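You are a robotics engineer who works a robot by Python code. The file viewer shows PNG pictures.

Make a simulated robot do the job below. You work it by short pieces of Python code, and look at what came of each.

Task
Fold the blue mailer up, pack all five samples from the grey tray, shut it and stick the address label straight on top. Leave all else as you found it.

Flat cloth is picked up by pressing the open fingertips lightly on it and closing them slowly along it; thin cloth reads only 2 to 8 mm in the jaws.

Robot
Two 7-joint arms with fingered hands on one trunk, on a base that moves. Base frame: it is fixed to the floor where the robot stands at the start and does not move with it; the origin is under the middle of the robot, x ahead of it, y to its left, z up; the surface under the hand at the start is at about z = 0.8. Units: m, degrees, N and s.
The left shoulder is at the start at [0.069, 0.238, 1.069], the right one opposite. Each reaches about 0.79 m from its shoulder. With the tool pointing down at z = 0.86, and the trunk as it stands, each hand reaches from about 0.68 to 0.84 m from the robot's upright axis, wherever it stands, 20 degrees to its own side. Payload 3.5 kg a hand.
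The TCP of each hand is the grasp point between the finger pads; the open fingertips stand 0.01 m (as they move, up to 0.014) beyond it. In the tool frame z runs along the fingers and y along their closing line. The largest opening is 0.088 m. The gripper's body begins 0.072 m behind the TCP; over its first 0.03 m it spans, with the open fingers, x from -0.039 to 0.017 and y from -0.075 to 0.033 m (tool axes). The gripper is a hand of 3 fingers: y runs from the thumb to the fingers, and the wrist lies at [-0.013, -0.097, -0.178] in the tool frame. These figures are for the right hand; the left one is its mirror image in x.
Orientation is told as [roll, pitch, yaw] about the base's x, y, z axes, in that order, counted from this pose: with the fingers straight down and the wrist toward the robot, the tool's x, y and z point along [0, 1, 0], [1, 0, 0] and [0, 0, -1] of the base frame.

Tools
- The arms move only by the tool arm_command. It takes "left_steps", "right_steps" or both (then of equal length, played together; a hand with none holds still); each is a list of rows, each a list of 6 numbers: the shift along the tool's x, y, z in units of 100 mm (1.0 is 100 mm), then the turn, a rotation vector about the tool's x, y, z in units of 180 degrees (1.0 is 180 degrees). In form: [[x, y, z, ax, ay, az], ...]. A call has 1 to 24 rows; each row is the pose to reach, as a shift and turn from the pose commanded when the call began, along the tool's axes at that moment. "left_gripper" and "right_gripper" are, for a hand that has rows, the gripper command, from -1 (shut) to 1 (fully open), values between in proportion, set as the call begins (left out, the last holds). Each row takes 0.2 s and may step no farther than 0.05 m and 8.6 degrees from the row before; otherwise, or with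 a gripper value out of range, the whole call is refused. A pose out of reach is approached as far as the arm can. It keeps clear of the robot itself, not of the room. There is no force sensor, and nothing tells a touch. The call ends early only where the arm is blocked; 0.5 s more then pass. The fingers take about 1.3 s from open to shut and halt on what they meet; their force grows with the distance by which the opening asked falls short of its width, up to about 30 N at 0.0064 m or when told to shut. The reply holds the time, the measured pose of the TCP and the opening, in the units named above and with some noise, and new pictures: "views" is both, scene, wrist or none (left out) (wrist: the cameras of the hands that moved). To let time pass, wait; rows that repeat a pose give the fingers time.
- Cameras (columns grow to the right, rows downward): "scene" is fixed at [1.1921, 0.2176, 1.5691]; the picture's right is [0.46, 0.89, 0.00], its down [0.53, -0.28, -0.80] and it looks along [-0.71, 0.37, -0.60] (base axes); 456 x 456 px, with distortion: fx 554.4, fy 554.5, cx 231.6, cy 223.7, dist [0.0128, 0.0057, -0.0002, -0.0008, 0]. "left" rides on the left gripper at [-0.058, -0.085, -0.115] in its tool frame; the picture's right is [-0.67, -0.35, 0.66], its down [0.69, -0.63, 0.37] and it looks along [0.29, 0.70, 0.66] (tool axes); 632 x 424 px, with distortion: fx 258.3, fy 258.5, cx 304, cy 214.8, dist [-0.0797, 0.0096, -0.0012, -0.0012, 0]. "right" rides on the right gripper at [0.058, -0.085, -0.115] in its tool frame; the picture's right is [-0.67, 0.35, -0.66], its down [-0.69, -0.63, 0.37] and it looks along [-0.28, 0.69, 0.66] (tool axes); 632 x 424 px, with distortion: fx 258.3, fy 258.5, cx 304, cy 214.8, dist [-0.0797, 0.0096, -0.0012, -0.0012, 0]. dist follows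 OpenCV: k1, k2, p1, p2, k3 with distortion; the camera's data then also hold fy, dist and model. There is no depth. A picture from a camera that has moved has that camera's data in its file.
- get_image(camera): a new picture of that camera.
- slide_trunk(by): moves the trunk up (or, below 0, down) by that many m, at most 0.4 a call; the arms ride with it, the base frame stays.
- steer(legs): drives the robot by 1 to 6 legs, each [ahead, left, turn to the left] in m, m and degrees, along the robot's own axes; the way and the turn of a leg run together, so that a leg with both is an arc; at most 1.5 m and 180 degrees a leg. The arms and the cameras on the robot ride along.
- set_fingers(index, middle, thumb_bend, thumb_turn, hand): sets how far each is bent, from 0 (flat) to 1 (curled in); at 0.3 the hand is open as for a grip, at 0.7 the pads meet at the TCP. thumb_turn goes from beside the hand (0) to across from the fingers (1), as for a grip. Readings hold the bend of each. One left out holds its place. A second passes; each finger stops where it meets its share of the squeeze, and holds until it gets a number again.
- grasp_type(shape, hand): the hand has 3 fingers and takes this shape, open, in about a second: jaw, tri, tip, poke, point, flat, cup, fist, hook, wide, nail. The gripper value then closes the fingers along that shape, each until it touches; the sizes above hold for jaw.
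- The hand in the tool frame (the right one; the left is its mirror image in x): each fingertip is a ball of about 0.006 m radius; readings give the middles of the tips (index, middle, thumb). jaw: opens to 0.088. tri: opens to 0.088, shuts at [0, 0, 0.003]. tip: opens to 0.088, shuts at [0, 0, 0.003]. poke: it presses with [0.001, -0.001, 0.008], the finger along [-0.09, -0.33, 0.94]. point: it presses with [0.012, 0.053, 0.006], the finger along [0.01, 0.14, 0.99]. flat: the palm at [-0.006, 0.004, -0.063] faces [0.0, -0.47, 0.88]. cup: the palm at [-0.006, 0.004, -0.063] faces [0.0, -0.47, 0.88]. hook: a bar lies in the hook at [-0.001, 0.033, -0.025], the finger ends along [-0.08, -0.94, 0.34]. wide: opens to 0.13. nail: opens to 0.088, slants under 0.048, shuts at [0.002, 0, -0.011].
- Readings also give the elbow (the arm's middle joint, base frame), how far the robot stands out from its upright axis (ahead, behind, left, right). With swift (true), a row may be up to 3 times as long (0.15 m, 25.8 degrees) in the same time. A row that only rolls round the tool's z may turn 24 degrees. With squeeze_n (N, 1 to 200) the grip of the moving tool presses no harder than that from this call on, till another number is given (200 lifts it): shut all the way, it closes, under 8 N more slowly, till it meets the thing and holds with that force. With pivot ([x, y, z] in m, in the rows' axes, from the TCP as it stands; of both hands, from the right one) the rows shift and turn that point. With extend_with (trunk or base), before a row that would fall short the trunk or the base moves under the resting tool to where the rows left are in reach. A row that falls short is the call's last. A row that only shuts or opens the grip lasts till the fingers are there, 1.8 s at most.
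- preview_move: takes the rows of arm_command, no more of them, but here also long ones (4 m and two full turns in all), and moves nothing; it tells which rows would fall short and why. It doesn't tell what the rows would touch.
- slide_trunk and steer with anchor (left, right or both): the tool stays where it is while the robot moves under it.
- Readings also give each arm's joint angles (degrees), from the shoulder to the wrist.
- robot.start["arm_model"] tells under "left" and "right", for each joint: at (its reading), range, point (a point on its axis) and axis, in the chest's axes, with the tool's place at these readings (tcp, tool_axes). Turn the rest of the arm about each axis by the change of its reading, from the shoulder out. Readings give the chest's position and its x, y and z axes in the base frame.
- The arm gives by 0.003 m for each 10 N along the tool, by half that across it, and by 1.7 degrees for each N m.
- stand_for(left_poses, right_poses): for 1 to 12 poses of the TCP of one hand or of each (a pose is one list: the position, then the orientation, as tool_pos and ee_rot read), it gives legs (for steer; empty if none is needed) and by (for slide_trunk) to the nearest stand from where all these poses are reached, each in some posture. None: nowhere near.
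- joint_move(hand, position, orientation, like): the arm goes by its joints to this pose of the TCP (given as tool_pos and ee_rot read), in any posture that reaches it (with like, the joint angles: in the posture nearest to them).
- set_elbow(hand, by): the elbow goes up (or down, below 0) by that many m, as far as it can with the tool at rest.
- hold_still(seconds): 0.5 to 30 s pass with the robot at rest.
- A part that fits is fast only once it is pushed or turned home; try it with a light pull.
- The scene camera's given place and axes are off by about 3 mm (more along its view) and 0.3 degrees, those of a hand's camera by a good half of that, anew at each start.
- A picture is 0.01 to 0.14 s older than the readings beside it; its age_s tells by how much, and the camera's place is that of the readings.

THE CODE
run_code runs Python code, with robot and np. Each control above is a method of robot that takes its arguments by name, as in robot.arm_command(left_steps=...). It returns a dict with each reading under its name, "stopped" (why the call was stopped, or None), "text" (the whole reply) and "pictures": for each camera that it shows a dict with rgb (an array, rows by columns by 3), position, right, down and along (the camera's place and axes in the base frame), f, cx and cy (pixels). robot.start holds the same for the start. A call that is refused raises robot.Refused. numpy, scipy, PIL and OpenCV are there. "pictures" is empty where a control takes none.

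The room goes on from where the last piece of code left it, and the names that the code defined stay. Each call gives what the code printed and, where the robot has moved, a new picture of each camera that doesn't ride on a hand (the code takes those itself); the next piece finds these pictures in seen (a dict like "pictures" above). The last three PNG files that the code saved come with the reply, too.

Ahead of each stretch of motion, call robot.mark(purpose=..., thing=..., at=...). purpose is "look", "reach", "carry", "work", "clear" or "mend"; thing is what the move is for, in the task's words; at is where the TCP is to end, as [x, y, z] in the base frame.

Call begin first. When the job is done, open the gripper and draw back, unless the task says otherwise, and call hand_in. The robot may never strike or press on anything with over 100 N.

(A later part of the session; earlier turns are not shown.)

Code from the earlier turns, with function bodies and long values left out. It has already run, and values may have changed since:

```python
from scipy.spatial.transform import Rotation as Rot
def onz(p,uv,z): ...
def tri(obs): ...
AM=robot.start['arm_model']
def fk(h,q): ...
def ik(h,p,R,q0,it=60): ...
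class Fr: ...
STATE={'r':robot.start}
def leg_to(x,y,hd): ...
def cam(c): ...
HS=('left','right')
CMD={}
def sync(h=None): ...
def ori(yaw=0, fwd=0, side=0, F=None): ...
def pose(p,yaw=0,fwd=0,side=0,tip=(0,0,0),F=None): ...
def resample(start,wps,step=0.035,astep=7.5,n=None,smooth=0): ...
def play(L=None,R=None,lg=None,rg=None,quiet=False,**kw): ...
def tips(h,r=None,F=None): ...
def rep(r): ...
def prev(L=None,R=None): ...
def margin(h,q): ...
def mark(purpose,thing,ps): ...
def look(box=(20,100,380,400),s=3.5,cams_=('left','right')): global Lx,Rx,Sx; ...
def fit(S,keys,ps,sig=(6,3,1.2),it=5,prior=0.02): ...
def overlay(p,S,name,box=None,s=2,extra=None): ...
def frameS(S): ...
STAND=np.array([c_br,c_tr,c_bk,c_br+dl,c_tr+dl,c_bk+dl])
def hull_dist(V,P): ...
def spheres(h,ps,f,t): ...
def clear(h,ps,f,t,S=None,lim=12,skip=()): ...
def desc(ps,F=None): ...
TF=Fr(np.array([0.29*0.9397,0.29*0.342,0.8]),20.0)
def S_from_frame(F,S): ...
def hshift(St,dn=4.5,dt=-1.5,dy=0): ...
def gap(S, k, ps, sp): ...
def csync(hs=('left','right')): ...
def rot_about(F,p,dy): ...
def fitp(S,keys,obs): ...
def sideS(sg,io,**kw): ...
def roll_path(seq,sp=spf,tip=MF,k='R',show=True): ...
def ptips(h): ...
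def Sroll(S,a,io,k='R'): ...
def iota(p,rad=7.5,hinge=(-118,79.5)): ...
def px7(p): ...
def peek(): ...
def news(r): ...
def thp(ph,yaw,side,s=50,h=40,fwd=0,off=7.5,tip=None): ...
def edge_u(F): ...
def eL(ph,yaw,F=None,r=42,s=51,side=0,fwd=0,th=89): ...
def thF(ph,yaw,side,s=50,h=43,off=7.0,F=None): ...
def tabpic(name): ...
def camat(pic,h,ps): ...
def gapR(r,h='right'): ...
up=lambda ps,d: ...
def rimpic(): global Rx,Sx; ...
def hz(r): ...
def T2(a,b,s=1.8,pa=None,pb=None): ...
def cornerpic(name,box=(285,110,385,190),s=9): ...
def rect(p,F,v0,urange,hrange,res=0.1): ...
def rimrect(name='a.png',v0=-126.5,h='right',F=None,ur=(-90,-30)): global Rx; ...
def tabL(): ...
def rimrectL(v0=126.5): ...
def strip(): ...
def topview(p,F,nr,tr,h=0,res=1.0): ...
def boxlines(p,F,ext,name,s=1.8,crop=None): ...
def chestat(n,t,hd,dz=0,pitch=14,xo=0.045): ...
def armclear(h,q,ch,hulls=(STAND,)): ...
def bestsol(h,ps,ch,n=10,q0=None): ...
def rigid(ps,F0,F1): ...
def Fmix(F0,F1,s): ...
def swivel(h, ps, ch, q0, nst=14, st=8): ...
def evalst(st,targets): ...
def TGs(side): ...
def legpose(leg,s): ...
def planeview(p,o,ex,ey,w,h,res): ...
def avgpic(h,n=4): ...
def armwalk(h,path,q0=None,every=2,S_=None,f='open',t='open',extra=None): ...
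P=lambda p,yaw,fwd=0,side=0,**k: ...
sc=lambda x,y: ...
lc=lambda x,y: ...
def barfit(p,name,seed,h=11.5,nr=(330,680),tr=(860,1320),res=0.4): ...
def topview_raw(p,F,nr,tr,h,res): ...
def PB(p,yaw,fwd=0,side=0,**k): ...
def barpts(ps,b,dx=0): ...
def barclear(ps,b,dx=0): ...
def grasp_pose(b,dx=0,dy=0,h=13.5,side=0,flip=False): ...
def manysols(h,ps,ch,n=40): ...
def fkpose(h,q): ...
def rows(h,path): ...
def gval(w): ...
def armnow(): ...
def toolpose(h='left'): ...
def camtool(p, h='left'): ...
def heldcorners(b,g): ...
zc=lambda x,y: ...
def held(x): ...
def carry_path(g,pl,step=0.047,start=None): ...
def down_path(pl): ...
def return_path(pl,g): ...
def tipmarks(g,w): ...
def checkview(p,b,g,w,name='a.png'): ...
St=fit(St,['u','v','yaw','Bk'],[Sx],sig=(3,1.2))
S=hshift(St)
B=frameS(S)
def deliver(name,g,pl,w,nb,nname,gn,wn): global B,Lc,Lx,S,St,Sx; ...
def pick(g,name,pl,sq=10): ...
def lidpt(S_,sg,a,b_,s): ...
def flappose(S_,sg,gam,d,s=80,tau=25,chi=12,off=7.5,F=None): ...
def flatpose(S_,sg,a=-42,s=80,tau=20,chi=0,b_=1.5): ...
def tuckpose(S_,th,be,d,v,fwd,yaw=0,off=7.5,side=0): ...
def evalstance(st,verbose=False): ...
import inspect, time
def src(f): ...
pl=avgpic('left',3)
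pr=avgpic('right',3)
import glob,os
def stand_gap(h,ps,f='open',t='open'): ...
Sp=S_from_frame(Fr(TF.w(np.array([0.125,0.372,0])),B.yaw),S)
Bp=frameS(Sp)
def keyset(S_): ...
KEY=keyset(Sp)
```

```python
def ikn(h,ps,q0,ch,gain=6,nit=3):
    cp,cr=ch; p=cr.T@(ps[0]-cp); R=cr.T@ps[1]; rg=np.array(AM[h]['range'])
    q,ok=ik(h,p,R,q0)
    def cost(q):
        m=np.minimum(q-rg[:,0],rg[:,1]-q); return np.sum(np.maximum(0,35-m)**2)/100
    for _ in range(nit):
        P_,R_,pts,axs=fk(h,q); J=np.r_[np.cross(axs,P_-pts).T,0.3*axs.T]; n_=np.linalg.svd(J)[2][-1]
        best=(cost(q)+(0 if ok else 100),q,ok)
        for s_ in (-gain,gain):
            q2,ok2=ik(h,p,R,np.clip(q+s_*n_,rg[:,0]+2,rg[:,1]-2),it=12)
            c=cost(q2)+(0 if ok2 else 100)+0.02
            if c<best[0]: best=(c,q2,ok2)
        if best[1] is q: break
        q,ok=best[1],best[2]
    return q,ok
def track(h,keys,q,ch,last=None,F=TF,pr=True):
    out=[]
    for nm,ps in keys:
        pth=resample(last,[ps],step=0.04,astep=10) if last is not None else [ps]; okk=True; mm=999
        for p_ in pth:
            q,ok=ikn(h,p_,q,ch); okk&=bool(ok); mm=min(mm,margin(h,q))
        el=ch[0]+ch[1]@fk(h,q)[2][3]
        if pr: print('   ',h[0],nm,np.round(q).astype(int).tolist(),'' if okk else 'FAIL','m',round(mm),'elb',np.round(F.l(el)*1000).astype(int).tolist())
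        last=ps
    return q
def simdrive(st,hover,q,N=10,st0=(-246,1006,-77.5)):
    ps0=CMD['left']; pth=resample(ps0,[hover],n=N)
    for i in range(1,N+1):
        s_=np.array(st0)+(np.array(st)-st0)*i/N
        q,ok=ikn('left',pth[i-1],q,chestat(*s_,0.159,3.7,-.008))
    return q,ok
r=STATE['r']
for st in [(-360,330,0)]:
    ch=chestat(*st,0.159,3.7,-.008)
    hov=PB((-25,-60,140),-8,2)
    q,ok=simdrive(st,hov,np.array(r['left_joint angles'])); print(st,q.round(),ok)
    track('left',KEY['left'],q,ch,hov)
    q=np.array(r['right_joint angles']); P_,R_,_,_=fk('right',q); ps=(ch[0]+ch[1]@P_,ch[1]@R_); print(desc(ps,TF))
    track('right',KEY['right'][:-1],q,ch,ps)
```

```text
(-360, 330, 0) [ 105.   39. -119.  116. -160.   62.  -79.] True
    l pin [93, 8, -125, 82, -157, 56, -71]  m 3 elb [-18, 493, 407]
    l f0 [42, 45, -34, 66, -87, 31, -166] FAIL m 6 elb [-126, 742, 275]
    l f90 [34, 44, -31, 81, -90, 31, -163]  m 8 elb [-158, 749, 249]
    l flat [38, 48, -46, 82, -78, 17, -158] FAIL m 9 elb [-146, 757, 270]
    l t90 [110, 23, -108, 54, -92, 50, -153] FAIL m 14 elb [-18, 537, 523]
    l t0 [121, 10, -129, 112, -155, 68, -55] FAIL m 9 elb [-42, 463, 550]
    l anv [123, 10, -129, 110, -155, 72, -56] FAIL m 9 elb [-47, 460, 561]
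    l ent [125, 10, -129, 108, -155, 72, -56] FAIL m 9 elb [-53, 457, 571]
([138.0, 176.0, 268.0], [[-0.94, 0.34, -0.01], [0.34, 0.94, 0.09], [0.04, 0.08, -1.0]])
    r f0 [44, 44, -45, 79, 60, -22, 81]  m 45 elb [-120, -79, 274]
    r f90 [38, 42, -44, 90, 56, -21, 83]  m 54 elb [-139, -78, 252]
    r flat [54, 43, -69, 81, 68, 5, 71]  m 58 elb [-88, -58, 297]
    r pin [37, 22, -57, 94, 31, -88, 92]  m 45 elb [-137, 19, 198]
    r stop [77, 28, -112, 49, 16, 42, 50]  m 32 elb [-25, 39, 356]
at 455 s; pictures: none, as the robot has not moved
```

```python
from scipy.optimize import least_squares
def wristpt(h,ps):
    m=np.array([1,1,1]) if h=='right' else np.array([-1,1,1]); return ps[0]+ps[1]@(np.array([-0.013,-0.097,-0.178])*m)
def ikfree(h,p,R,q0,it=30):
    q=np.array(q0,float)
    for k in range(it):
        P_,R_,pts,axs=fk(h,q); e=np.r_[p-P_,0.3*Rot.from_matrix(R@R_.T).as_rotvec()]
        if np.linalg.norm(e)<3e-4: return q,True
        J=np.r_[np.cross(axs,P_-pts).T,0.3*axs.T]; dq=np.degrees(J.T@np.linalg.solve(J@J.T+1e-4*np.eye(6),e)); q=q+dq*min(1,25/max(1e-9,np.abs(dq).max()))
    return q,False
wrap=lambda a:(np.asarray(a)+180)%360-180
def manifold(h,ps,ch,step=6,N=34):
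    cp,cr=ch; p=cr.T@(ps[0]-cp); R=cr.T@ps[1]
    for q0 in ([50,40,-60,85,60,-50,70],[50,40,-60,85,-120,50,-110],[50,40,-60,85,60,-50,-70],[50,40,-60,85,0,-50,0]):
        q,ok=ikfree(h,p,R,q0,60)
        if ok: break
    if not ok: return []
    out=[q]
    for sg in (1,-1):
        qq=q.copy(); last=None
        for i in range(N):
            P_,R_,pts,axs=fk(h,qq); J=np.r_[np.cross(axs,P_-pts).T,0.3*axs.T]; n_=np.linalg.svd(J)[2][-1]
            if last is None: n_=n_*sg*np.sign(n_[2])
            elif n_@last<0: n_=-n_
            last=n_; qq,ok=ikfree(h,p,R,qq+step*n_,6)
            if not ok: break
            out.append(qq)
    res=[]
    for q in out:
        q=wrap(q); q2=q.copy(); q2[4]+=180; q2[5]*=-1; q2[6]+=180; res+= [q,wrap(q2)]
    return res
def bestq(h,ps,ch,br):
    Q=[q for q in manifold(h,ps,ch) if np.sign(q[5])==br and q[2]<20]
    if not Q: return None
    return max(Q,key=lambda q:margin(h,q))
def showbest(h,keys,ch,brs=(1,-1)):
    for nm,ps in keys:
        o=[]
        for br in brs:
            q=bestq(h,ps,ch,br)
            o.append('none' if q is None else '%s m%d e%s'%(np.round(q).astype(int).tolist(),margin(h,q),np.round(TF.l(ch[0]+ch[1]@fk(h,q)[2][3])*1000).astype(int).tolist()))
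        print(' ',h[0],nm,' | '.join(o))
t0=time.time()
for st in [(-360,330,0),(-380,420,-12)]:
    print(st); showbest('left',KEY['left'],chestat(*st,0.159,3.7,-.008))
print(time.time()-t0)
```

```text
(-360, 330, 0)
  l pin [82, 14, -110, 82, -130, 65, -52] m34 e[-20, 536, 364] | [68, 17, -92, 83, 45, -75, 114] m40 e[-42, 571, 301]
  l f0 [70, 57, -95, 67, 50, 18, 122] m50 e[-80, 753, 390] | [39, 40, -24, 66, 101, -38, 33] m62 e[-131, 727, 254]
  l f90 [63, 60, -86, 82, 52, 15, 111] m61 e[-103, 774, 375] | [32, 40, -25, 81, 101, -37, 36] m62 e[-163, 738, 235]
  l flat [65, 52, -90, 74, 54, 28, 114] m57 e[-79, 740, 358] | [33, 30, -21, 73, 113, -44, 18] m51 e[-150, 690, 211]
  l t90 [102, 24, -90, 54, -79, 61, -123] m47 e[-11, 553, 491] | [102, 24, -90, 54, 101, -61, 57] m47 e[-11, 553, 491]
  l t0 [96, 22, -121, 118, -137, 98, -14] m25 e[-8, 558, 441] | [10, 5, -42, 117, 0, -83, 58] m26 e[-276, 573, 129]
  l anv [90, 18, -126, 113, -143, 116, -1] m21 e[-11, 549, 401] | [7, 10, -46, 113, -23, -62, 66] m31 e[-289, 599, 128]
  l ent [95, 21, -125, 114, -143, 108, -5] m21 e[-8, 553, 438] | [14, 9, -43, 113, -15, -67, 64] m30 e[-255, 595, 134]
(-380, 420, -12)
  l pin [74, 14, -97, 73, -127, 75, -57] m36 e[-14, 563, 325] | [68, 14, -89, 73, 49, -78, 119] m37 e[-22, 574, 302]
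  l f0 [33, 52, -33, 80, -106, 22, -114] m58 e[-99, 819, 274] | [28, 42, -17, 80, 74, -34, 59] m64 e[-114, 793, 234]
  l f90 [25, 45, -25, 91, -106, 27, -117] m53 e[-130, 809, 233] | [21, 30, -7, 91, 75, -44, 54] m53 e[-152, 759, 187]
  l flat [44, 53, -60, 83, 29, 7, 108] m60 e[-68, 803, 300] | [58, 57, -83, 84, -104, -20, -113] m59 e[-40, 796, 351]
  l t90 [100, 26, -90, 50, -81, 65, -116] m47 e[10, 574, 487] | [100, 26, -90, 50, 99, -65, 64] m47 e[10, 574, 487]
  l t0 [89, 22, -112, 111, -127, 106, -15] m33 e[12, 578, 410] | [27, 12, -53, 110, 8, -102, 92] m33 e[-156, 646, 159]
  l anv [85, 17, -118, 106, -133, 121, -2] m29 e[4, 564, 381] | [25, 15, -59, 106, -15, -89, 98] m38 e[-162, 663, 156]
  l ent [90, 21, -117, 107, -133, 114, -7] m30 e[11, 572, 414] | [28, 15, -54, 107, -10, -89, 93] m37 e[-146, 656, 164]
2.5213327407836914
at 455 s; pictures: none, as the robot has not moved
```

```python
def bestq2(h,ps,ch):
    Q=[q for q in manifold(h,ps,ch) if q[2]<20 and ((h=='left' and q[4]<-20 and q[6]<60) or (h=='right' and q[4]>-20 and q[6]>-60))]
    return max(Q,key=lambda q:margin(h,q)) if Q else None
def stance_tab(st,KEY,full=False):
    ch=chestat(*st,0.159,3.7,-.008); o=[]
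    for h in KEY:
        for nm,ps in KEY[h]:
            q=bestq2(h,ps,ch)
            if full: print('  ',h[0],nm,None if q is None else (np.round(q).astype(int).tolist(),round(margin(h,q)),np.round(TF.l(ch[0]+ch[1]@fk(h,q)[2][3])*1000).astype(int).tolist()))
            o.append('%s%s:%s'%(h[0],nm,'X' if q is None else '%d/%d'%(margin(h,q),q[3])))
    print(st,' '.join(o))
for st in [(-380,420,-12),(-360,400,-8),(-360,420,0),(-360,380,-12),(-370,450,-10),(-350,440,-5)]: stance_tab(st,KEY)
stance_tab((-360,420,-6),KEY,True)
```

```text
(-380, 420, -12) lpin:36/73 lf0:58/80 lf90:53/90 lflat:59/83 lt90:47/49 lt0:33/110 lanv:29/105 lent:30/107 rf0:43/45 rf90:53/64 rflat:45/54 rpin:52/85 rstop:X rlab:X
(-360, 400, -8) lpin:35/77 lf0:60/81 lf90:51/92 lflat:58/85 lt90:48/55 lt0:30/113 lanv:29/108 lent:29/110 rf0:61/64 rf90:64/79 rflat:58/70 rpin:51/92 rstop:19/21 rlab:X
(-360, 420, 0) lpin:22/62 lf0:61/72 lf90:58/84 lflat:57/74 lt90:19/21 lt0:33/104 lanv:27/99 lent:28/100 rf0:69/73 rf90:57/86 rflat:63/80 rpin:43/100 rstop:46/48 rlab:X
(-360, 380, -12) lpin:37/85 lf0:59/84 lf90:48/95 lflat:54/89 lt90:59/67 lt0:24/119 lanv:28/114 lent:27/116 rf0:56/59 rf90:61/74 rflat:55/64 rpin:47/87 rstop:X rlab:X
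(-370, 450, -10) lpin:28/64 lf0:49/81 lf90:51/91 lflat:55/83 lt90:37/39 lt0:38/104 lanv:31/100 lent:31/101 rf0:48/50 rf90:56/69 rflat:47/60 rpin:52/91 rstop:X rlab:X
(-350, 440, -5) lpin:24/65 lf0:50/81 lf90:51/91 lflat:55/83 lt90:35/41 lt0:35/105 lanv:30/100 lent:31/101 rf0:63/68 rf90:61/82 rflat:59/76 rpin:44/99 rstop:38/40 rlab:X
   l pin ([70, 7, -91, 70, -131, 77, -63], 30, [-29, 573, 300])
   l f0 ([38, 47, -37, 79, -107, 24, -114], 57, [-100, 818, 268])
   l f90 ([30, 41, -30, 90, -108, 28, -117], 54, [-130, 808, 229])
   l flat ([58, 51, -79, 82, -104, -14, -101], 60, [-49, 802, 331])
   l t90 ([102, 17, -90, 45, -80, 65, -118], 40, [4, 569, 484])
   l t0 ([88, 16, -109, 109, -128, 107, -19], 35, [7, 592, 395])
   l anv ([87, 11, -118, 104, -133, 119, -4], 29, [-1, 568, 380])
   l ent ([92, 14, -117, 105, -133, 113, -8], 30, [6, 575, 413])
   r f0 ([45, 40, -37, 66, 100, -30, 37], 63, [-151, 5, 270])
   r f90 ([39, 41, -38, 80, 99, -27, 39], 64, [-178, -5, 253])
   r flat ([65, 46, -88, 72, 51, 23, 113], 59, [-106, 5, 346])
   r pin ([32, 26, -48, 96, 31, -79, 74], 48, [-197, 64, 189])
   r stop ([69, 25, -89, 31, 8, 61, 90], 29, [-68, 106, 318])
   r lab None
(-360, 420, -6) lpin:30/70 lf0:56/79 lf90:53/90 lflat:60/82 lt90:40/45 lt0:35/108 lanv:29/103 lent:30/105 rf0:62/65 rf90:63/80 rflat:58/72 rpin:48/95 rstop:29/31 rlab:X
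at 455 s; pictures: none, as the robot has not moved
```

```python
THH=np.array([0,-0.0322,0.0025])
def flappose(S_,sg,gam,d,s=78,tau=25,chi=12,off=7.5,F=None,tip=None):
    g_=np.radians(gam); c=lidpt(S_,sg,d*np.cos(g_)+off*np.sin(g_),d*np.sin(g_)-off*np.cos(g_),s)
    R=ori(sg*-chi if False else sg*chi,0,-sg*(90-tau),F or frameS(S_)); return (c-R@(THH if tip is None else tip),R)
ps=flappose(Sp,-1,0,60,chi=12); print('check chi sense',desc(ps,Bp))
r=STATE['r']; x0,y0,h0=r['robot x, y, heading']; Fnow=Fr(np.array([x0,y0,0.8]),h0)
ST=(-352,410,-5); w=TF.w(np.array([ST[0],ST[1],0])/1000); Ffut=Fr(np.array([w[0],w[1],0.8]),TF.yaw+ST[2])
leg=leg_to(w[0],w[1],TF.yaw+ST[2]); print('leg',leg)
def ride(ps,Fa,Fb): return (Fb.w(Fa.l(ps[0])),Fb.R@Fa.R.T@ps[1])
Lfut=P((70,385,150),-8,2)
f0=flappose(Sp,-1,0,60,chi=5); print('f0',desc(f0,TF))
Rfut=(f0[0]+TF.R@np.array([-0.035,-0.075,0.02]),f0[1])
Lr=ride(Lfut,Ffut,Fnow); Rr=ride(Rfut,Ffut,Fnow); print(desc(Lr,TF),desc(Rr,TF))
mid=(CMD['left'][0]*0.7+Lr[0]*0.3+[0,0,0.018],resample(CMD['left'],[Lr],n=10)[1][1])
pl_=resample(CMD['left'],[mid,Lr],step=0.035,astep=7.5,smooth=2); pr_=resample(CMD['right'],[Rr],step=0.035,astep=7.5)
n_=max(len(pl_),len(pr_)); pl_=resample(CMD['left'],[mid,Lr],n=n_,smooth=2); pr_=resample(CMD['right'],[Rr],n=n_); print(n_)
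armwalk('left',pl_,S_=S); prev(pl_,pr_)
for s_ in np.linspace(0,1,7):
    F_=legpose(leg,s_); print(round(s_,2),np.round(TF.l(F_.o)*1000)[:2],round(F_.yaw-TF.yaw),np.round(TF.l(ride(Lr,Fnow,F_)[0])*1000),np.round(TF.l(ride(Rr,Fnow,F_)[0])*1000),clear('left',ride(Lr,Fnow,F_),'open','open',S,lim=45),'||',clear('right',ride(Rr,Fnow,F_),'open','open',S,lim=45))
```

```text
check chi sense ([134.0, -182.0, 156.0], [[0.09, 0.41, 0.91], [0.98, -0.21, 0.0], [0.19, 0.89, -0.42]])
leg [0.33580108910430856, -0.5537936043374964, 72.5]
f0 ([253.0, 189.0, 156.0], [[0.05, 0.42, 0.91], [0.99, -0.12, 0.0], [0.11, 0.9, -0.42]])
([-144.0, 596.0, 150.0], [[0.99, 0.17, 0.0], [0.16, -0.99, 0.03], [0.01, -0.03, -1.0]]) ([-358.0, 373.0, 176.0], [[0.42, 0.08, 0.91], [0.18, -0.98, 0.0], [0.89, 0.16, -0.42]])
13
0 [123, 472, 133] [92, 41, -110, 73, -135, 84, -83]  arm 172 elb [143, 742, 457] 
2 [77, 493, 145] [96, 42, -111, 86, -138, 86, -80]  arm 190 elb [143, 743, 477] 
4 [32, 514, 151] [99, 41, -112, 96, -142, 86, -77]  arm 204 elb [138, 742, 490] 
6 [-12, 535, 151] [101, 40, -112, 103, -147, 84, -76]  arm 214 elb [129, 739, 497] 
8 [-56, 555, 151] [102, 37, -112, 109, -151, 83, -76]  arm 225 elb [115, 733, 501] 
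10 [-100, 576, 150] [103, 34, -112, 114, -155, 82, -77]  arm 238 elb [97, 726, 503] 
12 [-144, 596, 150] [104, 30, -112, 117, -158, 80, -79]  arm 252 elb [76, 719, 504] 
every row is in reach
left fingertips at the last pose, as now bent (base frame): [[-0.058, 0.585, 0.947], [-0.046, 0.591, 0.947], [-0.08, 0.633, 0.945]]
right fingertips at the last pose, as now bent (base frame): [[-0.194, 0.333, 0.98], [-0.194, 0.325, 0.966], [-0.19, 0.317, 0.976]]
0.0 [-247. 1006.] -78 [-144.  596.  150.] [-358.  373.  176.]  || 
0.17 [-316.  924.] -65 [-130.  544.  150.] [-292.  282.  176.]  || 
0.33 [-367.  829.] -53 [-105.  497.  150.] [-209.  206.  176.]  || 
0.5 [-397.  725.] -41 [-71. 456. 150.] [-112.  149.  176.]  || 
0.67 [-404.  618.] -29 [-30. 422. 150.] [ -5. 114. 176.]  || 
0.83 [-389.  511.] -17 [ 18. 398. 150.] [106. 102. 176.]  || 
1.0 [-352.  410.] -5 [ 70. 385. 150.] [218. 114. 176.]  ||
at 455 s; pictures: scene
```

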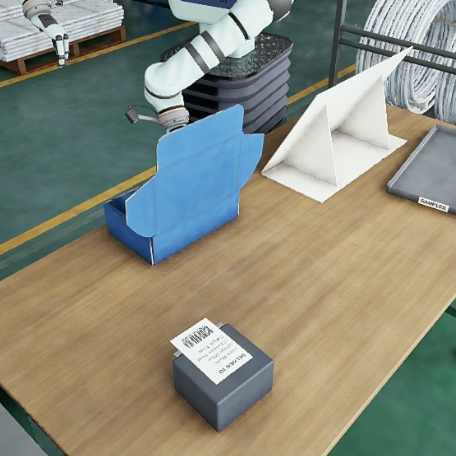

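```python
mark('reach','blue mailer lid flaps',Lfut)
r=play(pl_,pr_,lg=gval(50),rg=gval(50),squeeze_n=25)
if not r['stopped']:
    leg=leg_to(w[0],w[1],TF.yaw+ST[2])
    r=robot.steer(legs=[leg]); STATE['r']=r; sync(); csync(); rep(r); print(r['stopped'])
    x0,y0,h0=r['robot x, y, heading']; print('stance',np.round(TF.l(np.array([x0,y0,0.8]))*1000),h0-TF.yaw)
    for h in HS: print(h,desc(CMD[h],TF),r[h+'_fingertips'])
    p=cam('scene'); St=fit(St,['u','v','yaw','Bk'],[p],sig=(3,1.2)); S=hshift(St); B=frameS(S)
    overlay(avgpic('left',3),S,'l.png'); overlay(avgpic('right',3),S,'r.png')
```

```text
t 457.9 stopped None base [-0.3034, 0.9602, -57.5] chest [-0.3056, 0.9643, 1.2281]
  left tcp [-271.6  134.   150.2] err [-1.1 -0.   0.2] 0.1 w 0.0464 bend [0.48, 0.48, 0.49, 1.0] q [103, 30, -110, 117, -159, 82, -80] elb [-48. 268. 498.]
      tips [[-272.0, 102.9, 148.6], [-256.1, 106.2, 148.0], [-277.2, 162.8, 145.9]]
  right tcp [-477.6  -97.5  176. ] err [-1.1 -0.9  0.1] 0.3 w 0.0467 bend [0.48, 0.48, 0.51, 1.0] q [38, 54, -36, 71, 142, -41, 9] elb [-771.  222.  294.]
      tips [[-465.8, -125.4, 179.8], [-471.6, -126.7, 166.1], [-482.5, -67.0, 174.9]]
csync left [-0.9  1.9  1.4]
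csync right [-0.8  2.2  1.7]
t 461.4 stopped None base [-0.1898, 0.3612, 15.9] chest [-0.1961, 0.3575, 1.2279]
  left tcp [-44.9 -70.7 147.6] err [ 0.3 -2.1 -1.4] 0.0 w 0.0464 bend [0.48, 0.48, 0.49, 1.0] q [103, 30, -110, 117, -159, 82, -80] elb [-109.  179.  501.]
      tips [[-15.3, -80.1, 145.9], [-13.8, -63.9, 145.4], [-74.1, -67.8, 143.4]]
  right tcp [ 117.5 -335.5  174.4] err [ 0.1 -2.3 -1.7] 0.0 w 0.0467 bend [0.48, 0.48, 0.51, 1.0] q [38, 54, -37, 71, 141, -40, 10] elb [-275. -526.  294.]
      tips [[147.6, -332.4, 178.1], [147.2, -338.3, 164.5], [87.0, -331.3, 173.3]]
None
stance [-345.  404.    0.] -4.1
left ([74.0, 385.0, 149.0], [[0.13, 0.99, 0.0], [0.99, -0.13, 0.03], [0.03, -0.0, -1.0]]) [[-0.0066, 0.0303, 0.0027], [0.0096, 0.0303, 0.0033], [0.0003, -0.0295, 0.0032]]
right ([227.0, 115.0, 176.0], [[0.04, 0.42, 0.91], [0.99, -0.11, 0.0], [0.1, 0.9, -0.42]]) [[0.0056, 0.0298, 0.0033], [-0.0093, 0.0298, 0.0037], [-0.0001, -0.0308, 0.0022]]
{'u': -14.4, 'v': 54.0, 'yaw': -25.3, 'F': 89.0, 'h': 0.0, 'rx': 0.0, 'ry': 0.0, 'Bk': 83.7, 'eFL': 90.0, 'eFR': 90.0, 'eBL': 90.0, 'lid': 0.0, 'eBR': 90.9, 'sR': 90.0, 'rollR': 180.0, 'sL': 90.0, 'rollL': 180.0} 13
at 461 s; pictures: scene, l.png, r.png
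```

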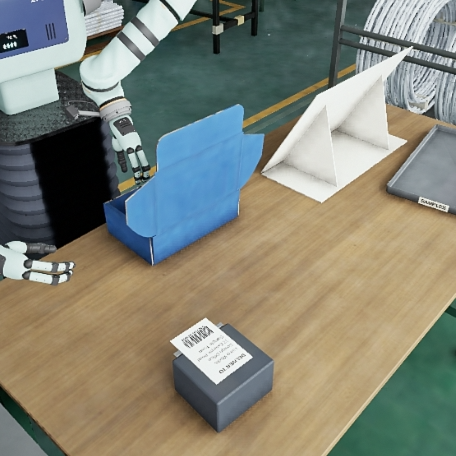

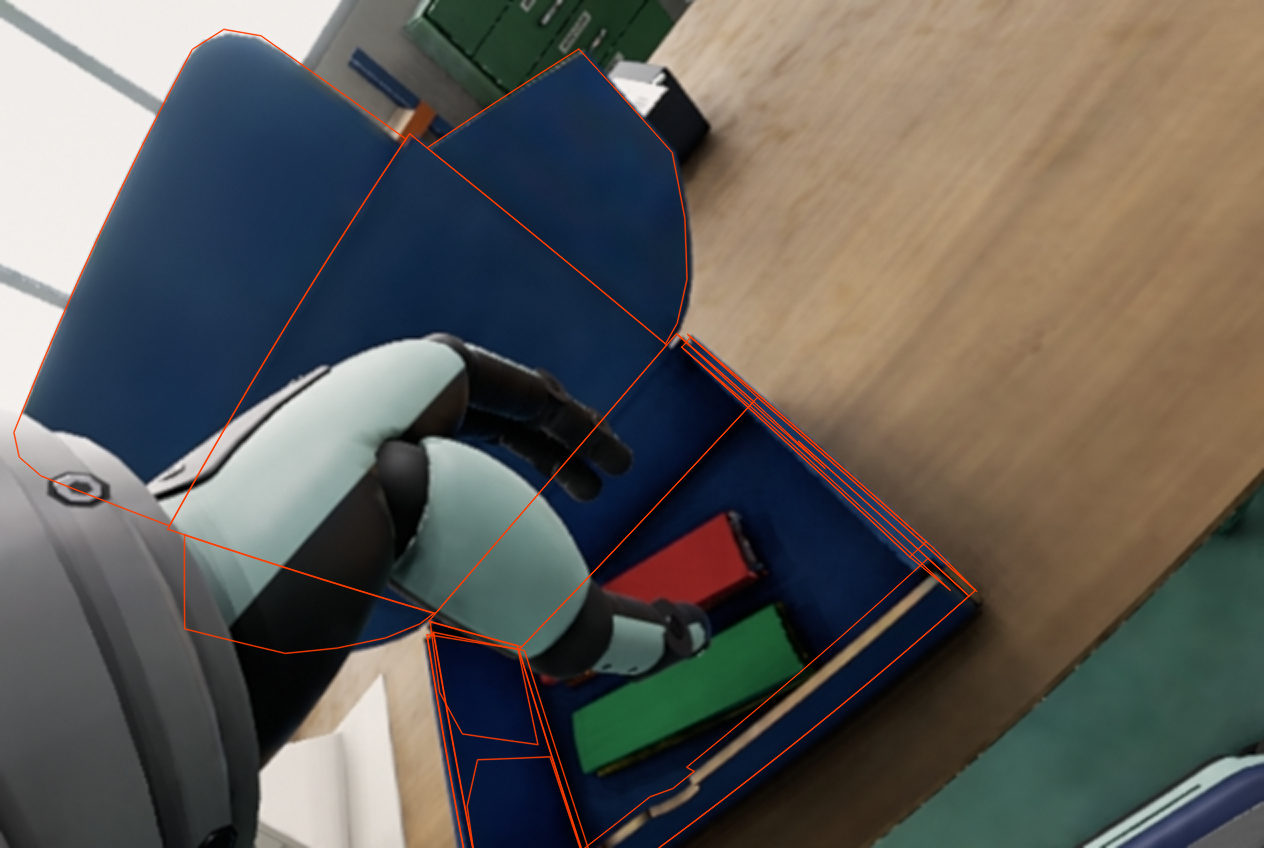

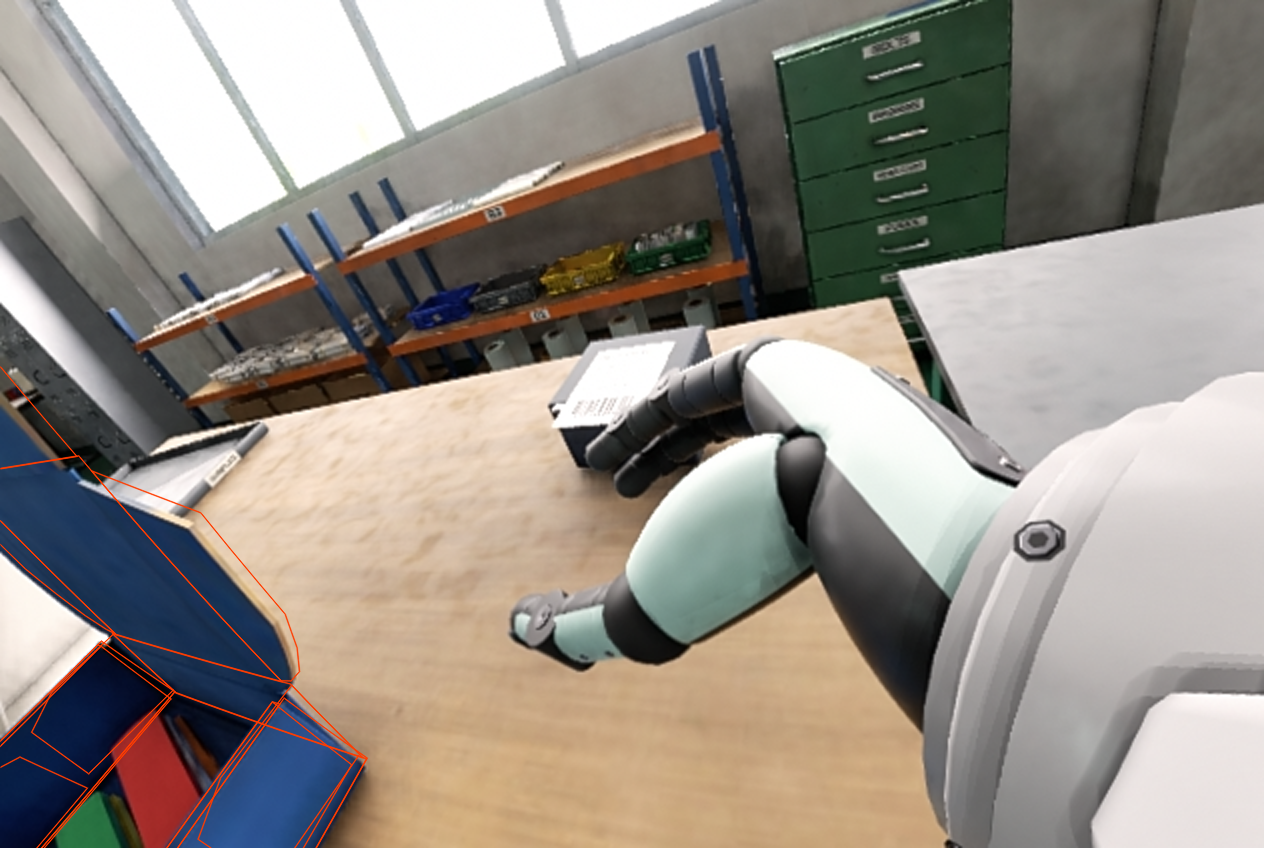

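```python
pl=avgpic('left',3); pr=avgpic('right',3); ps_=avgpic('scene',3)
S2=dict(S,dR=0,dL=0,tuck=0)
S2=fit(S2,['u','v','yaw','Bk','F','lid','dR','dL','tuck'],[pl,pr],sig=(3,1.2))
print(np.round(TF.l(frameS(S2).o)*1000,1),frameS(S2).yaw-TF.yaw,np.round(TF.l(B.o)*1000,1),B.yaw-TF.yaw)
St2=fit(dict(St,dR=0,dL=0,tuck=0),['u','v','yaw','Bk','lid','dR','dL','tuck'],[ps_],sig=(3,1.2))
print(np.round(TF.l(frameS(St2).o)*1000,1),frameS(St2).yaw-TF.yaw)
overlay(pl,S2,'l.png'); overlay(pr,S2,'r.png',box=(0,150,280,424),s=3)
print(np.round(B.l(onz(pl,[[730/2,513/2],[758/2,574/2]],0.827))*1000), np.round(B.l(onz(pl,[[778/2,604/2],[805/2,668/2],[573/2,715/2],[580/2,773/2]],0.819))*1000))
```

```text
{'u': -12.3, 'v': 53.2, 'yaw': -25.3, 'F': 89.0, 'h': 0.0, 'rx': 0.0, 'ry': 0.0, 'Bk': 86.6, 'eFL': 90.0, 'eFR': 90.0, 'eBL': 90.0, 'lid': -1.7, 'eBR': 90.9, 'sR': 90.0, 'rollR': 180.0, 'sL': 90.0, 'rollL': 180.0, 'dR': 0.3, 'dL': -10.2, 'tuck': -0.1} 547
[119.5 453.6   0. ] -2.260966202689243 [121.8 452.    0. ] -2.340762369482377
{'u': -14.4, 'v': 54.0, 'yaw': -25.3, 'F': 89.0, 'h': 0.0, 'rx': 0.0, 'ry': 0.0, 'Bk': 83.7, 'eFL': 90.0, 'eFR': 90.0, 'eBL': 90.0, 'lid': 0.0, 'eBR': 90.9, 'sR': 90.0, 'rollR': 180.0, 'sL': 90.0, 'rollL': 180.0, 'dR': 0.0, 'dL': 0.0, 'tuck': 0.0} 13
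[117.3 453.5   0. ] -2.340762369482377
[[ 17. -70.  27.]
 [-19. -62.  27.]] [[-33. -58.  19.]
 [-63. -50.  19.]
 [ -1.  82.  19.]
 [-30.  91.  19.]]
at 461 s; pictures: l.png, r.png
```

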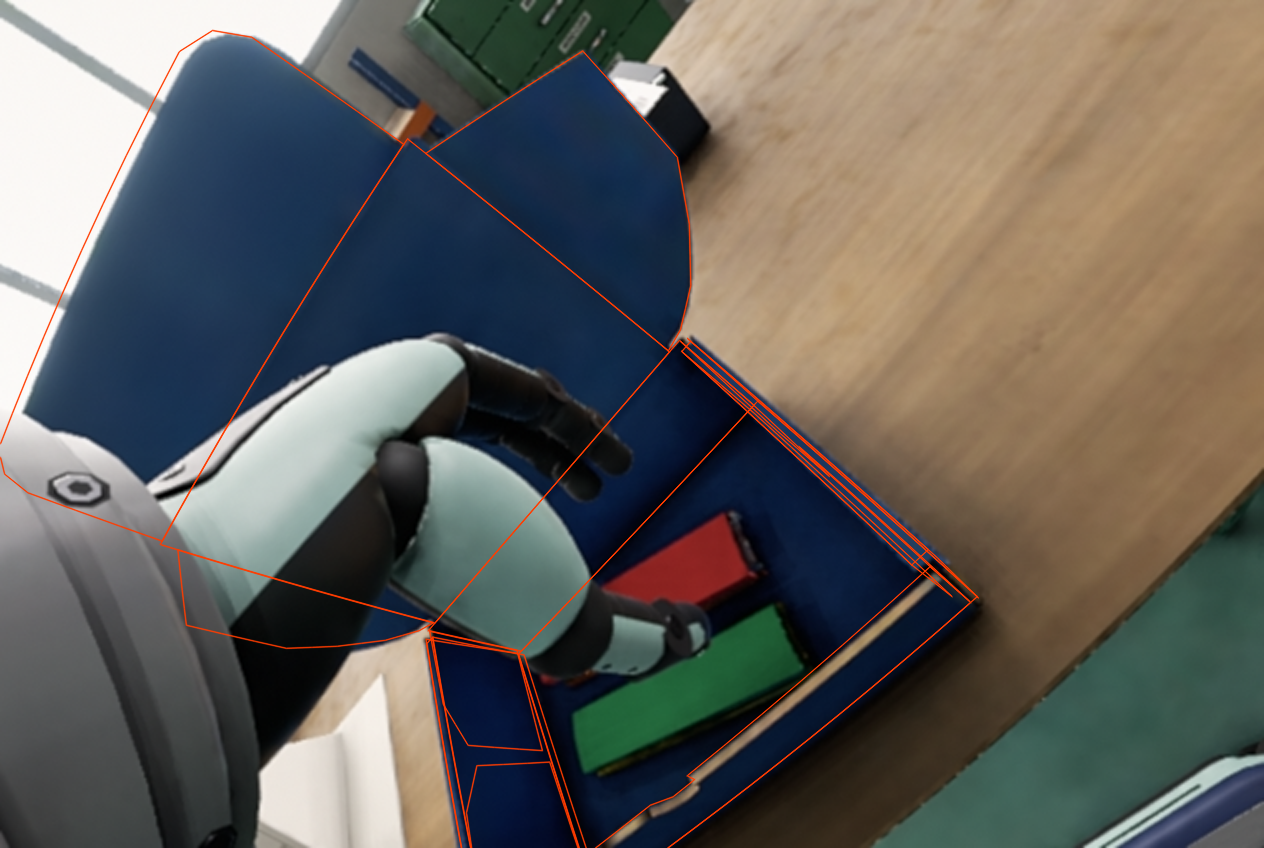

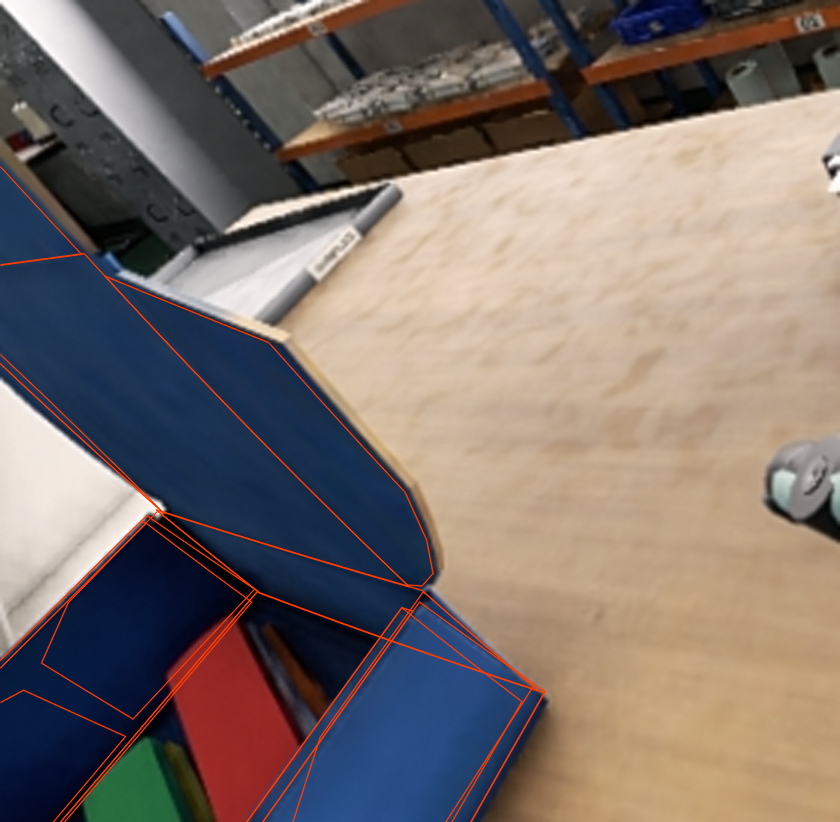

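```python
S=hshift(dict(St,dR=0,dL=0,tuck=0),3.0,-0.5); B=frameS(S)
pin=lambda h,dv=0,du=0: PB((-10+du,-91+dv,h),-4,0)
print(clear('left',pin(13),'open','open',S,lim=15)); print(clear('left',pin(13),'shut','shut',S,lim=15))
pl_=resample(CMD['left'],[pin(95),pin(25)],step=0.03,smooth=1)+resample(pin(25),[pin(7)],step=0.009)
sl=resample(pin(7),[pin(7,-82,6)],step=0.02)
armwalk('left',pl_+sl,S_=None); prev(pl_+sl)
print(STATE['r']['left_elbow'],STATE['r']['chest position'],STATE['r']['chest axes'])
```

```text
table:midtip 4,idxtip 5,th 14,thtip 7 | base:midtip 1,idxtip 2,th 11,thtip 4 | F:th 11,thtip 9 | eFR:th 12 | eBR:idx 8,idxtip 14 | sR:palm 14,idx 12,th 14 | rR:palm 7,idx 5,th 8 | iR:palm 7,idx 5,idxtip 11,th 8
table:mid 10,midtip 4,idxtip 4,th 11,thtip 4 | base:mid 7,midtip 1,idx 12,idxtip 1,th 8,thtip 1 | eFR:th 11 | eBR:idx 8 | sR:palm 14,idx 12,th 14 | rR:palm 7,idx 6,th 8 | iR:palm 7,idx 5,idxtip 14,th 8
0 [87, 376, 127] [100, 28, -111, 111, -159, 78, -81]  arm 292 elb [24, 625, 479] 
2 [105, 364, 79] [94, 23, -111, 100, -159, 74, -82]  arm 273 elb [25, 610, 437] 
4 [107, 362, 25] [89, 18, -117, 92, -161, 69, -77]  arm 269 elb [20, 592, 403] table:midtip 16,idxtip 17,thtip 19
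6 [107, 362, 7] [88, 16, -118, 89, -162, 67, -75]  arm 268 elb [17, 586, 391] table:mid 12,midtip -2,idx 12,idxtip -1,th 8,thtip 1
8 [108, 330, 7] [88, 11, -116, 83, -158, 67, -78]  arm 284 elb [11, 561, 383] table:mid 12,midtip -2,idx 12,idxtip -1,th 8,thtip 1
10 [109, 297, 7] [87, 5, -115, 76, -155, 67, -81]  arm 301 elb [1, 535, 375] table:mid 12,midtip -2,idx 12,idxtip -1,th 8,thtip 1
11 [109, 280, 7] [87, 3, -114, 72, -153, 66, -83]  arm 311 elb [-5, 522, 370] table:mid 12,midtip -2,idx 12,idxtip -1,th 8,thtip 1
every row is in reach
left fingertips at the last pose, as now bent (base frame): [[0.31, 0.402, 0.805], [0.307, 0.415, 0.804], [0.251, 0.392, 0.804]]
[0.0737, 0.7029, 1.3009] [-0.1961, 0.3575, 1.2279] [[0.9602, 0.2712, -0.0663], [-0.2716, 0.9624, 0.0029], [0.0646, 0.0152, 0.9978]]
at 461 s; pictures: scene
```

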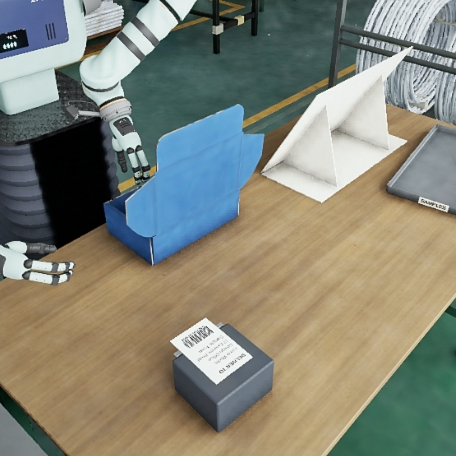

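```python
pin=lambda h,dv=0,du=0: PB((-10+du,-90.5+dv,h),-4,0)
mark('reach','blue mailer',pin(8))
pl_=resample(CMD['left'],[pin(95),pin(25)],step=0.03,smooth=1)+resample(pin(25),[pin(7.5)],step=0.009)
r=play(pl_)
print(tips('left').round(1))
if not r['stopped'] and tips('left')[:,2].max()<13:
    mark('work','blue mailer',pin(4,-82,6))
    sl=[pin(7.5,-a*85,a*6) for a in (0.08,0.25,0.5,0.75,0.92,1.0)]+[pin(6,-82,6),pin(3.5,-82,6)]
    r=play(sl)
    St=S_from_frame(Fr(frameS(St).o+B.R@np.array([0.005,-0.080,0]),frameS(St).yaw),St)
    p=avgpic('scene',2); St=fit(St,['u','v','yaw','Bk'],[p],sig=(6,3,1.2)); S=hshift(dict(St,dR=0,dL=0,tuck=0),3.0,-0.5); B=frameS(S)
    print(np.round(TF.l(B.o)*1000,1),B.yaw-TF.yaw,tips('left').round(1))
    overlay(p,St,'sc.png',box=(0,80,300,330),s=3); overlay(avgpic('right',3),S,'r.png')
```

```text
t 463.3 stopped None base [-0.1902, 0.3616, 15.8] chest [-0.2, 0.3591, 1.2299]
  left tcp [ -9.8 -92.   13.9] err [ 0.2 -1.5  6.4] 0.4 w 0.0469 bend [0.48, 0.48, 0.5, 1.0] q [88, 16, -117, 90, -162, 68, -76] elb [-113.  136.  392.]
      tips [[20.0, -100.8, 11.3], [21.7, -84.9, 10.6], [-39.4, -90.2, 11.8]]
  right tcp [ 118.9 -334.3  175.8] err [-1.6 -0.9 -0.3] 0.2 w 0.0467 bend [0.48, 0.48, 0.51, 1.0] q [38, 54, -36, 70, 142, -41, 9] elb [-274. -526.  294.]
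      tips [[149.0, -331.1, 179.6], [148.6, -337.0, 165.9], [88.3, -330.2, 174.7]]
[[  20.  -100.8   11.3]
 [  21.7  -84.9   10.6]
 [ -39.4  -90.2   11.8]]
t 465.4 stopped None base [-0.1902, 0.3615, 15.8] chest [-0.2029, 0.3584, 1.2282]
  left tcp [  -4.7 -173.9   12.7] err [-0.7 -1.4  9.2] 0.4 w 0.0485 bend [0.48, 0.48, 0.48, 1.0] q [87, 2, -113, 72, -152, 67, -84] elb [-131.   67.  369.]
      tips [[25.1, -182.7, 10.1], [25.9, -168.2, 10.2], [-35.7, -172.0, 10.8]]
  right tcp [ 118.7 -334.   176.4] err [-1.7 -0.7  0.3] 0.2 w 0.0467 bend [0.48, 0.48, 0.51, 1.0] q [38, 54, -36, 70, 142, -41, 9] elb [-271. -523.  292.]
      tips [[148.8, -330.8, 180.2], [148.5, -336.7, 166.5], [88.2, -329.9, 175.3]]
{'u': -43.1, 'v': -16.1, 'yaw': -25.2, 'F': 89.0, 'h': 0.0, 'rx': 0.0, 'ry': 0.0, 'Bk': 83.5, 'eFL': 90.0, 'eFR': 90.0, 'eBL': 90.0, 'lid': 0.0, 'eBR': 90.9, 'sR': 90.0, 'rollR': 180.0, 'sL': 90.0, 'rollL': 180.0} 12
[121.3 377.3   0. ] -2.200414832165997 [[  20.7 -107.1   10.1]
 [  21.6  -92.6   10.2]
 [ -40.1  -96.3   10.8]]
at 465 s; pictures: scene, sc.png, r.png
```

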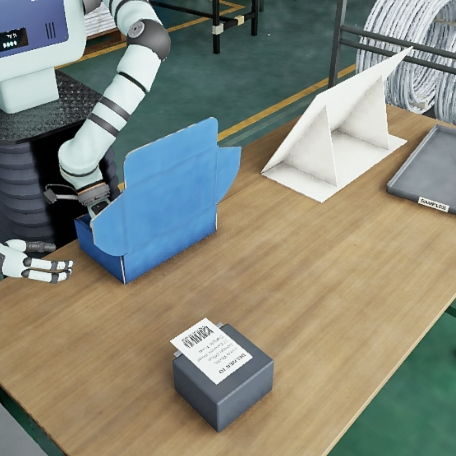

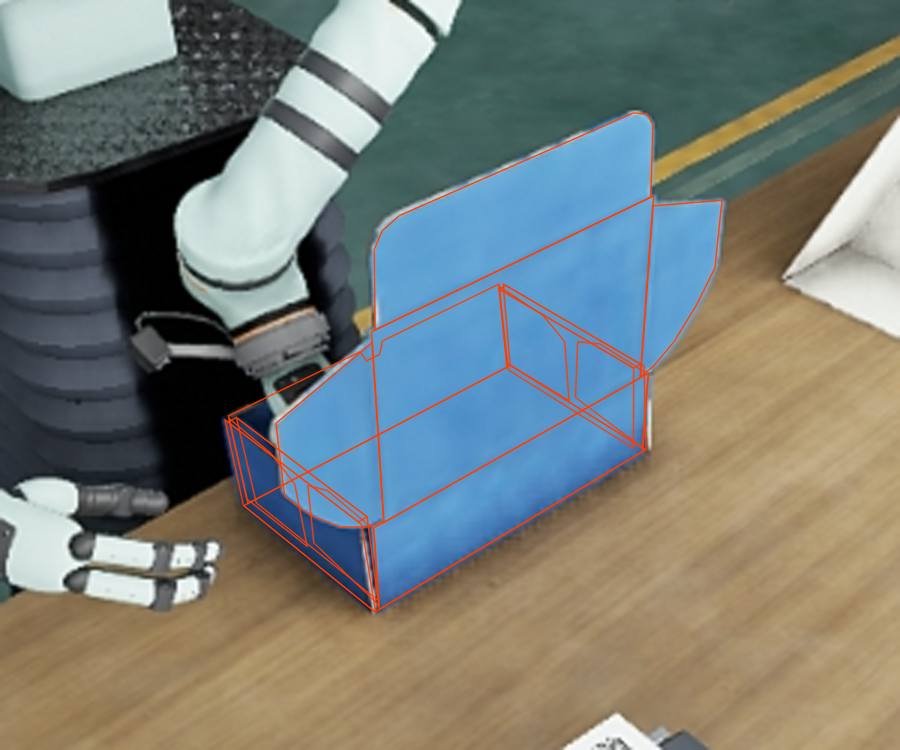

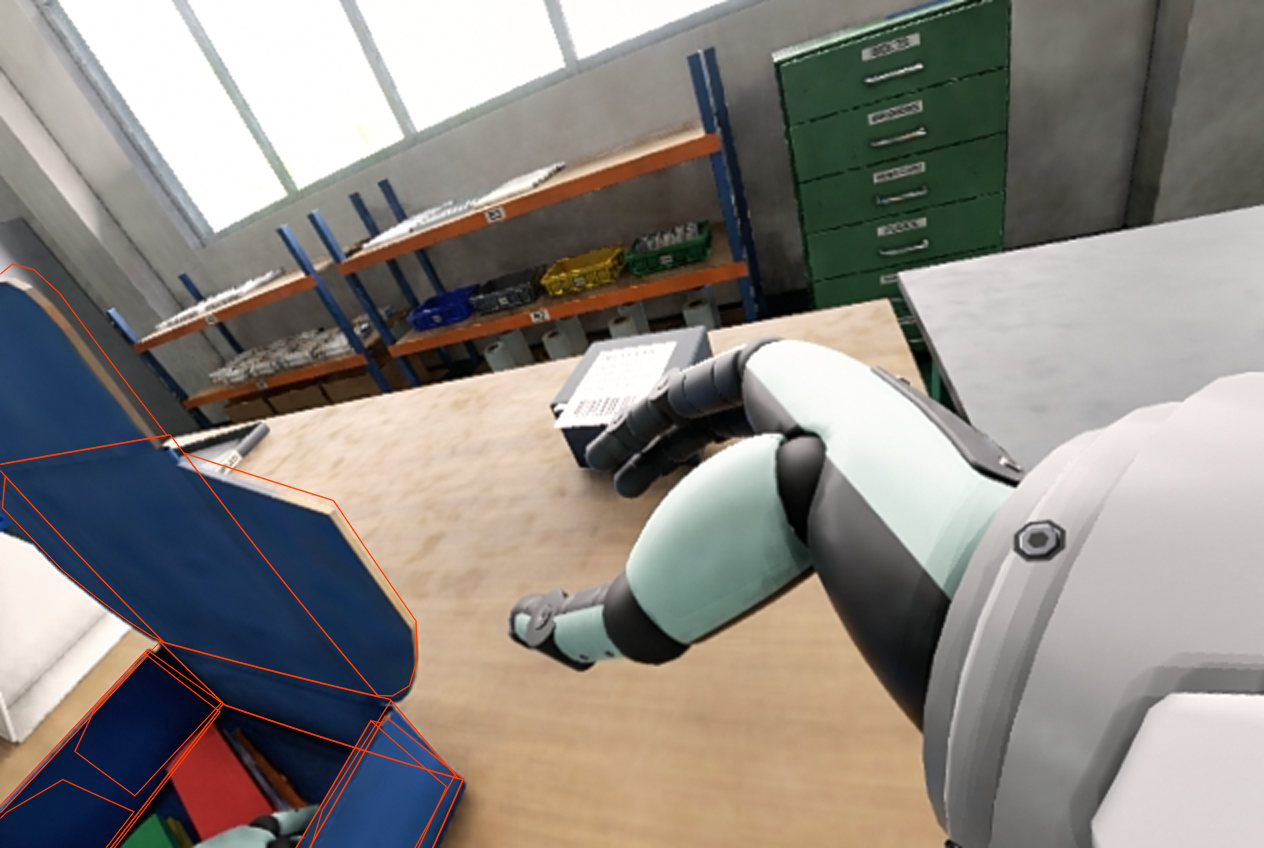

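```python
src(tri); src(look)
pr=avgpic('right',3); ps_=avgpic('scene',3); pl=avgpic('left',3)
overlay(pr,None,'r.png',box=(70,210,230,370),s=6); overlay(ps_,None,'sc.png',box=(60,170,160,270),s=9); overlay(pl,S,'l.png')
```

```text
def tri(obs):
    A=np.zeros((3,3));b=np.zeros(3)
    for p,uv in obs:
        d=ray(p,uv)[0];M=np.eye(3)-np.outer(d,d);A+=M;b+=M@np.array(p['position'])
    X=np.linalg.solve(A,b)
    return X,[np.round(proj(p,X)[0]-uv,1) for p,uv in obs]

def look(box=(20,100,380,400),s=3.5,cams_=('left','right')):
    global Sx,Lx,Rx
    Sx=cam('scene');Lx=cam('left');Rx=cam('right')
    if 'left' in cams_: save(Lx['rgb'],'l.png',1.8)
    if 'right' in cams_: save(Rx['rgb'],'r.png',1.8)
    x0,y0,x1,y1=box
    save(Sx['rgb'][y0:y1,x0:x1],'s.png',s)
at 465 s; pictures: r.png, sc.png, l.png
```

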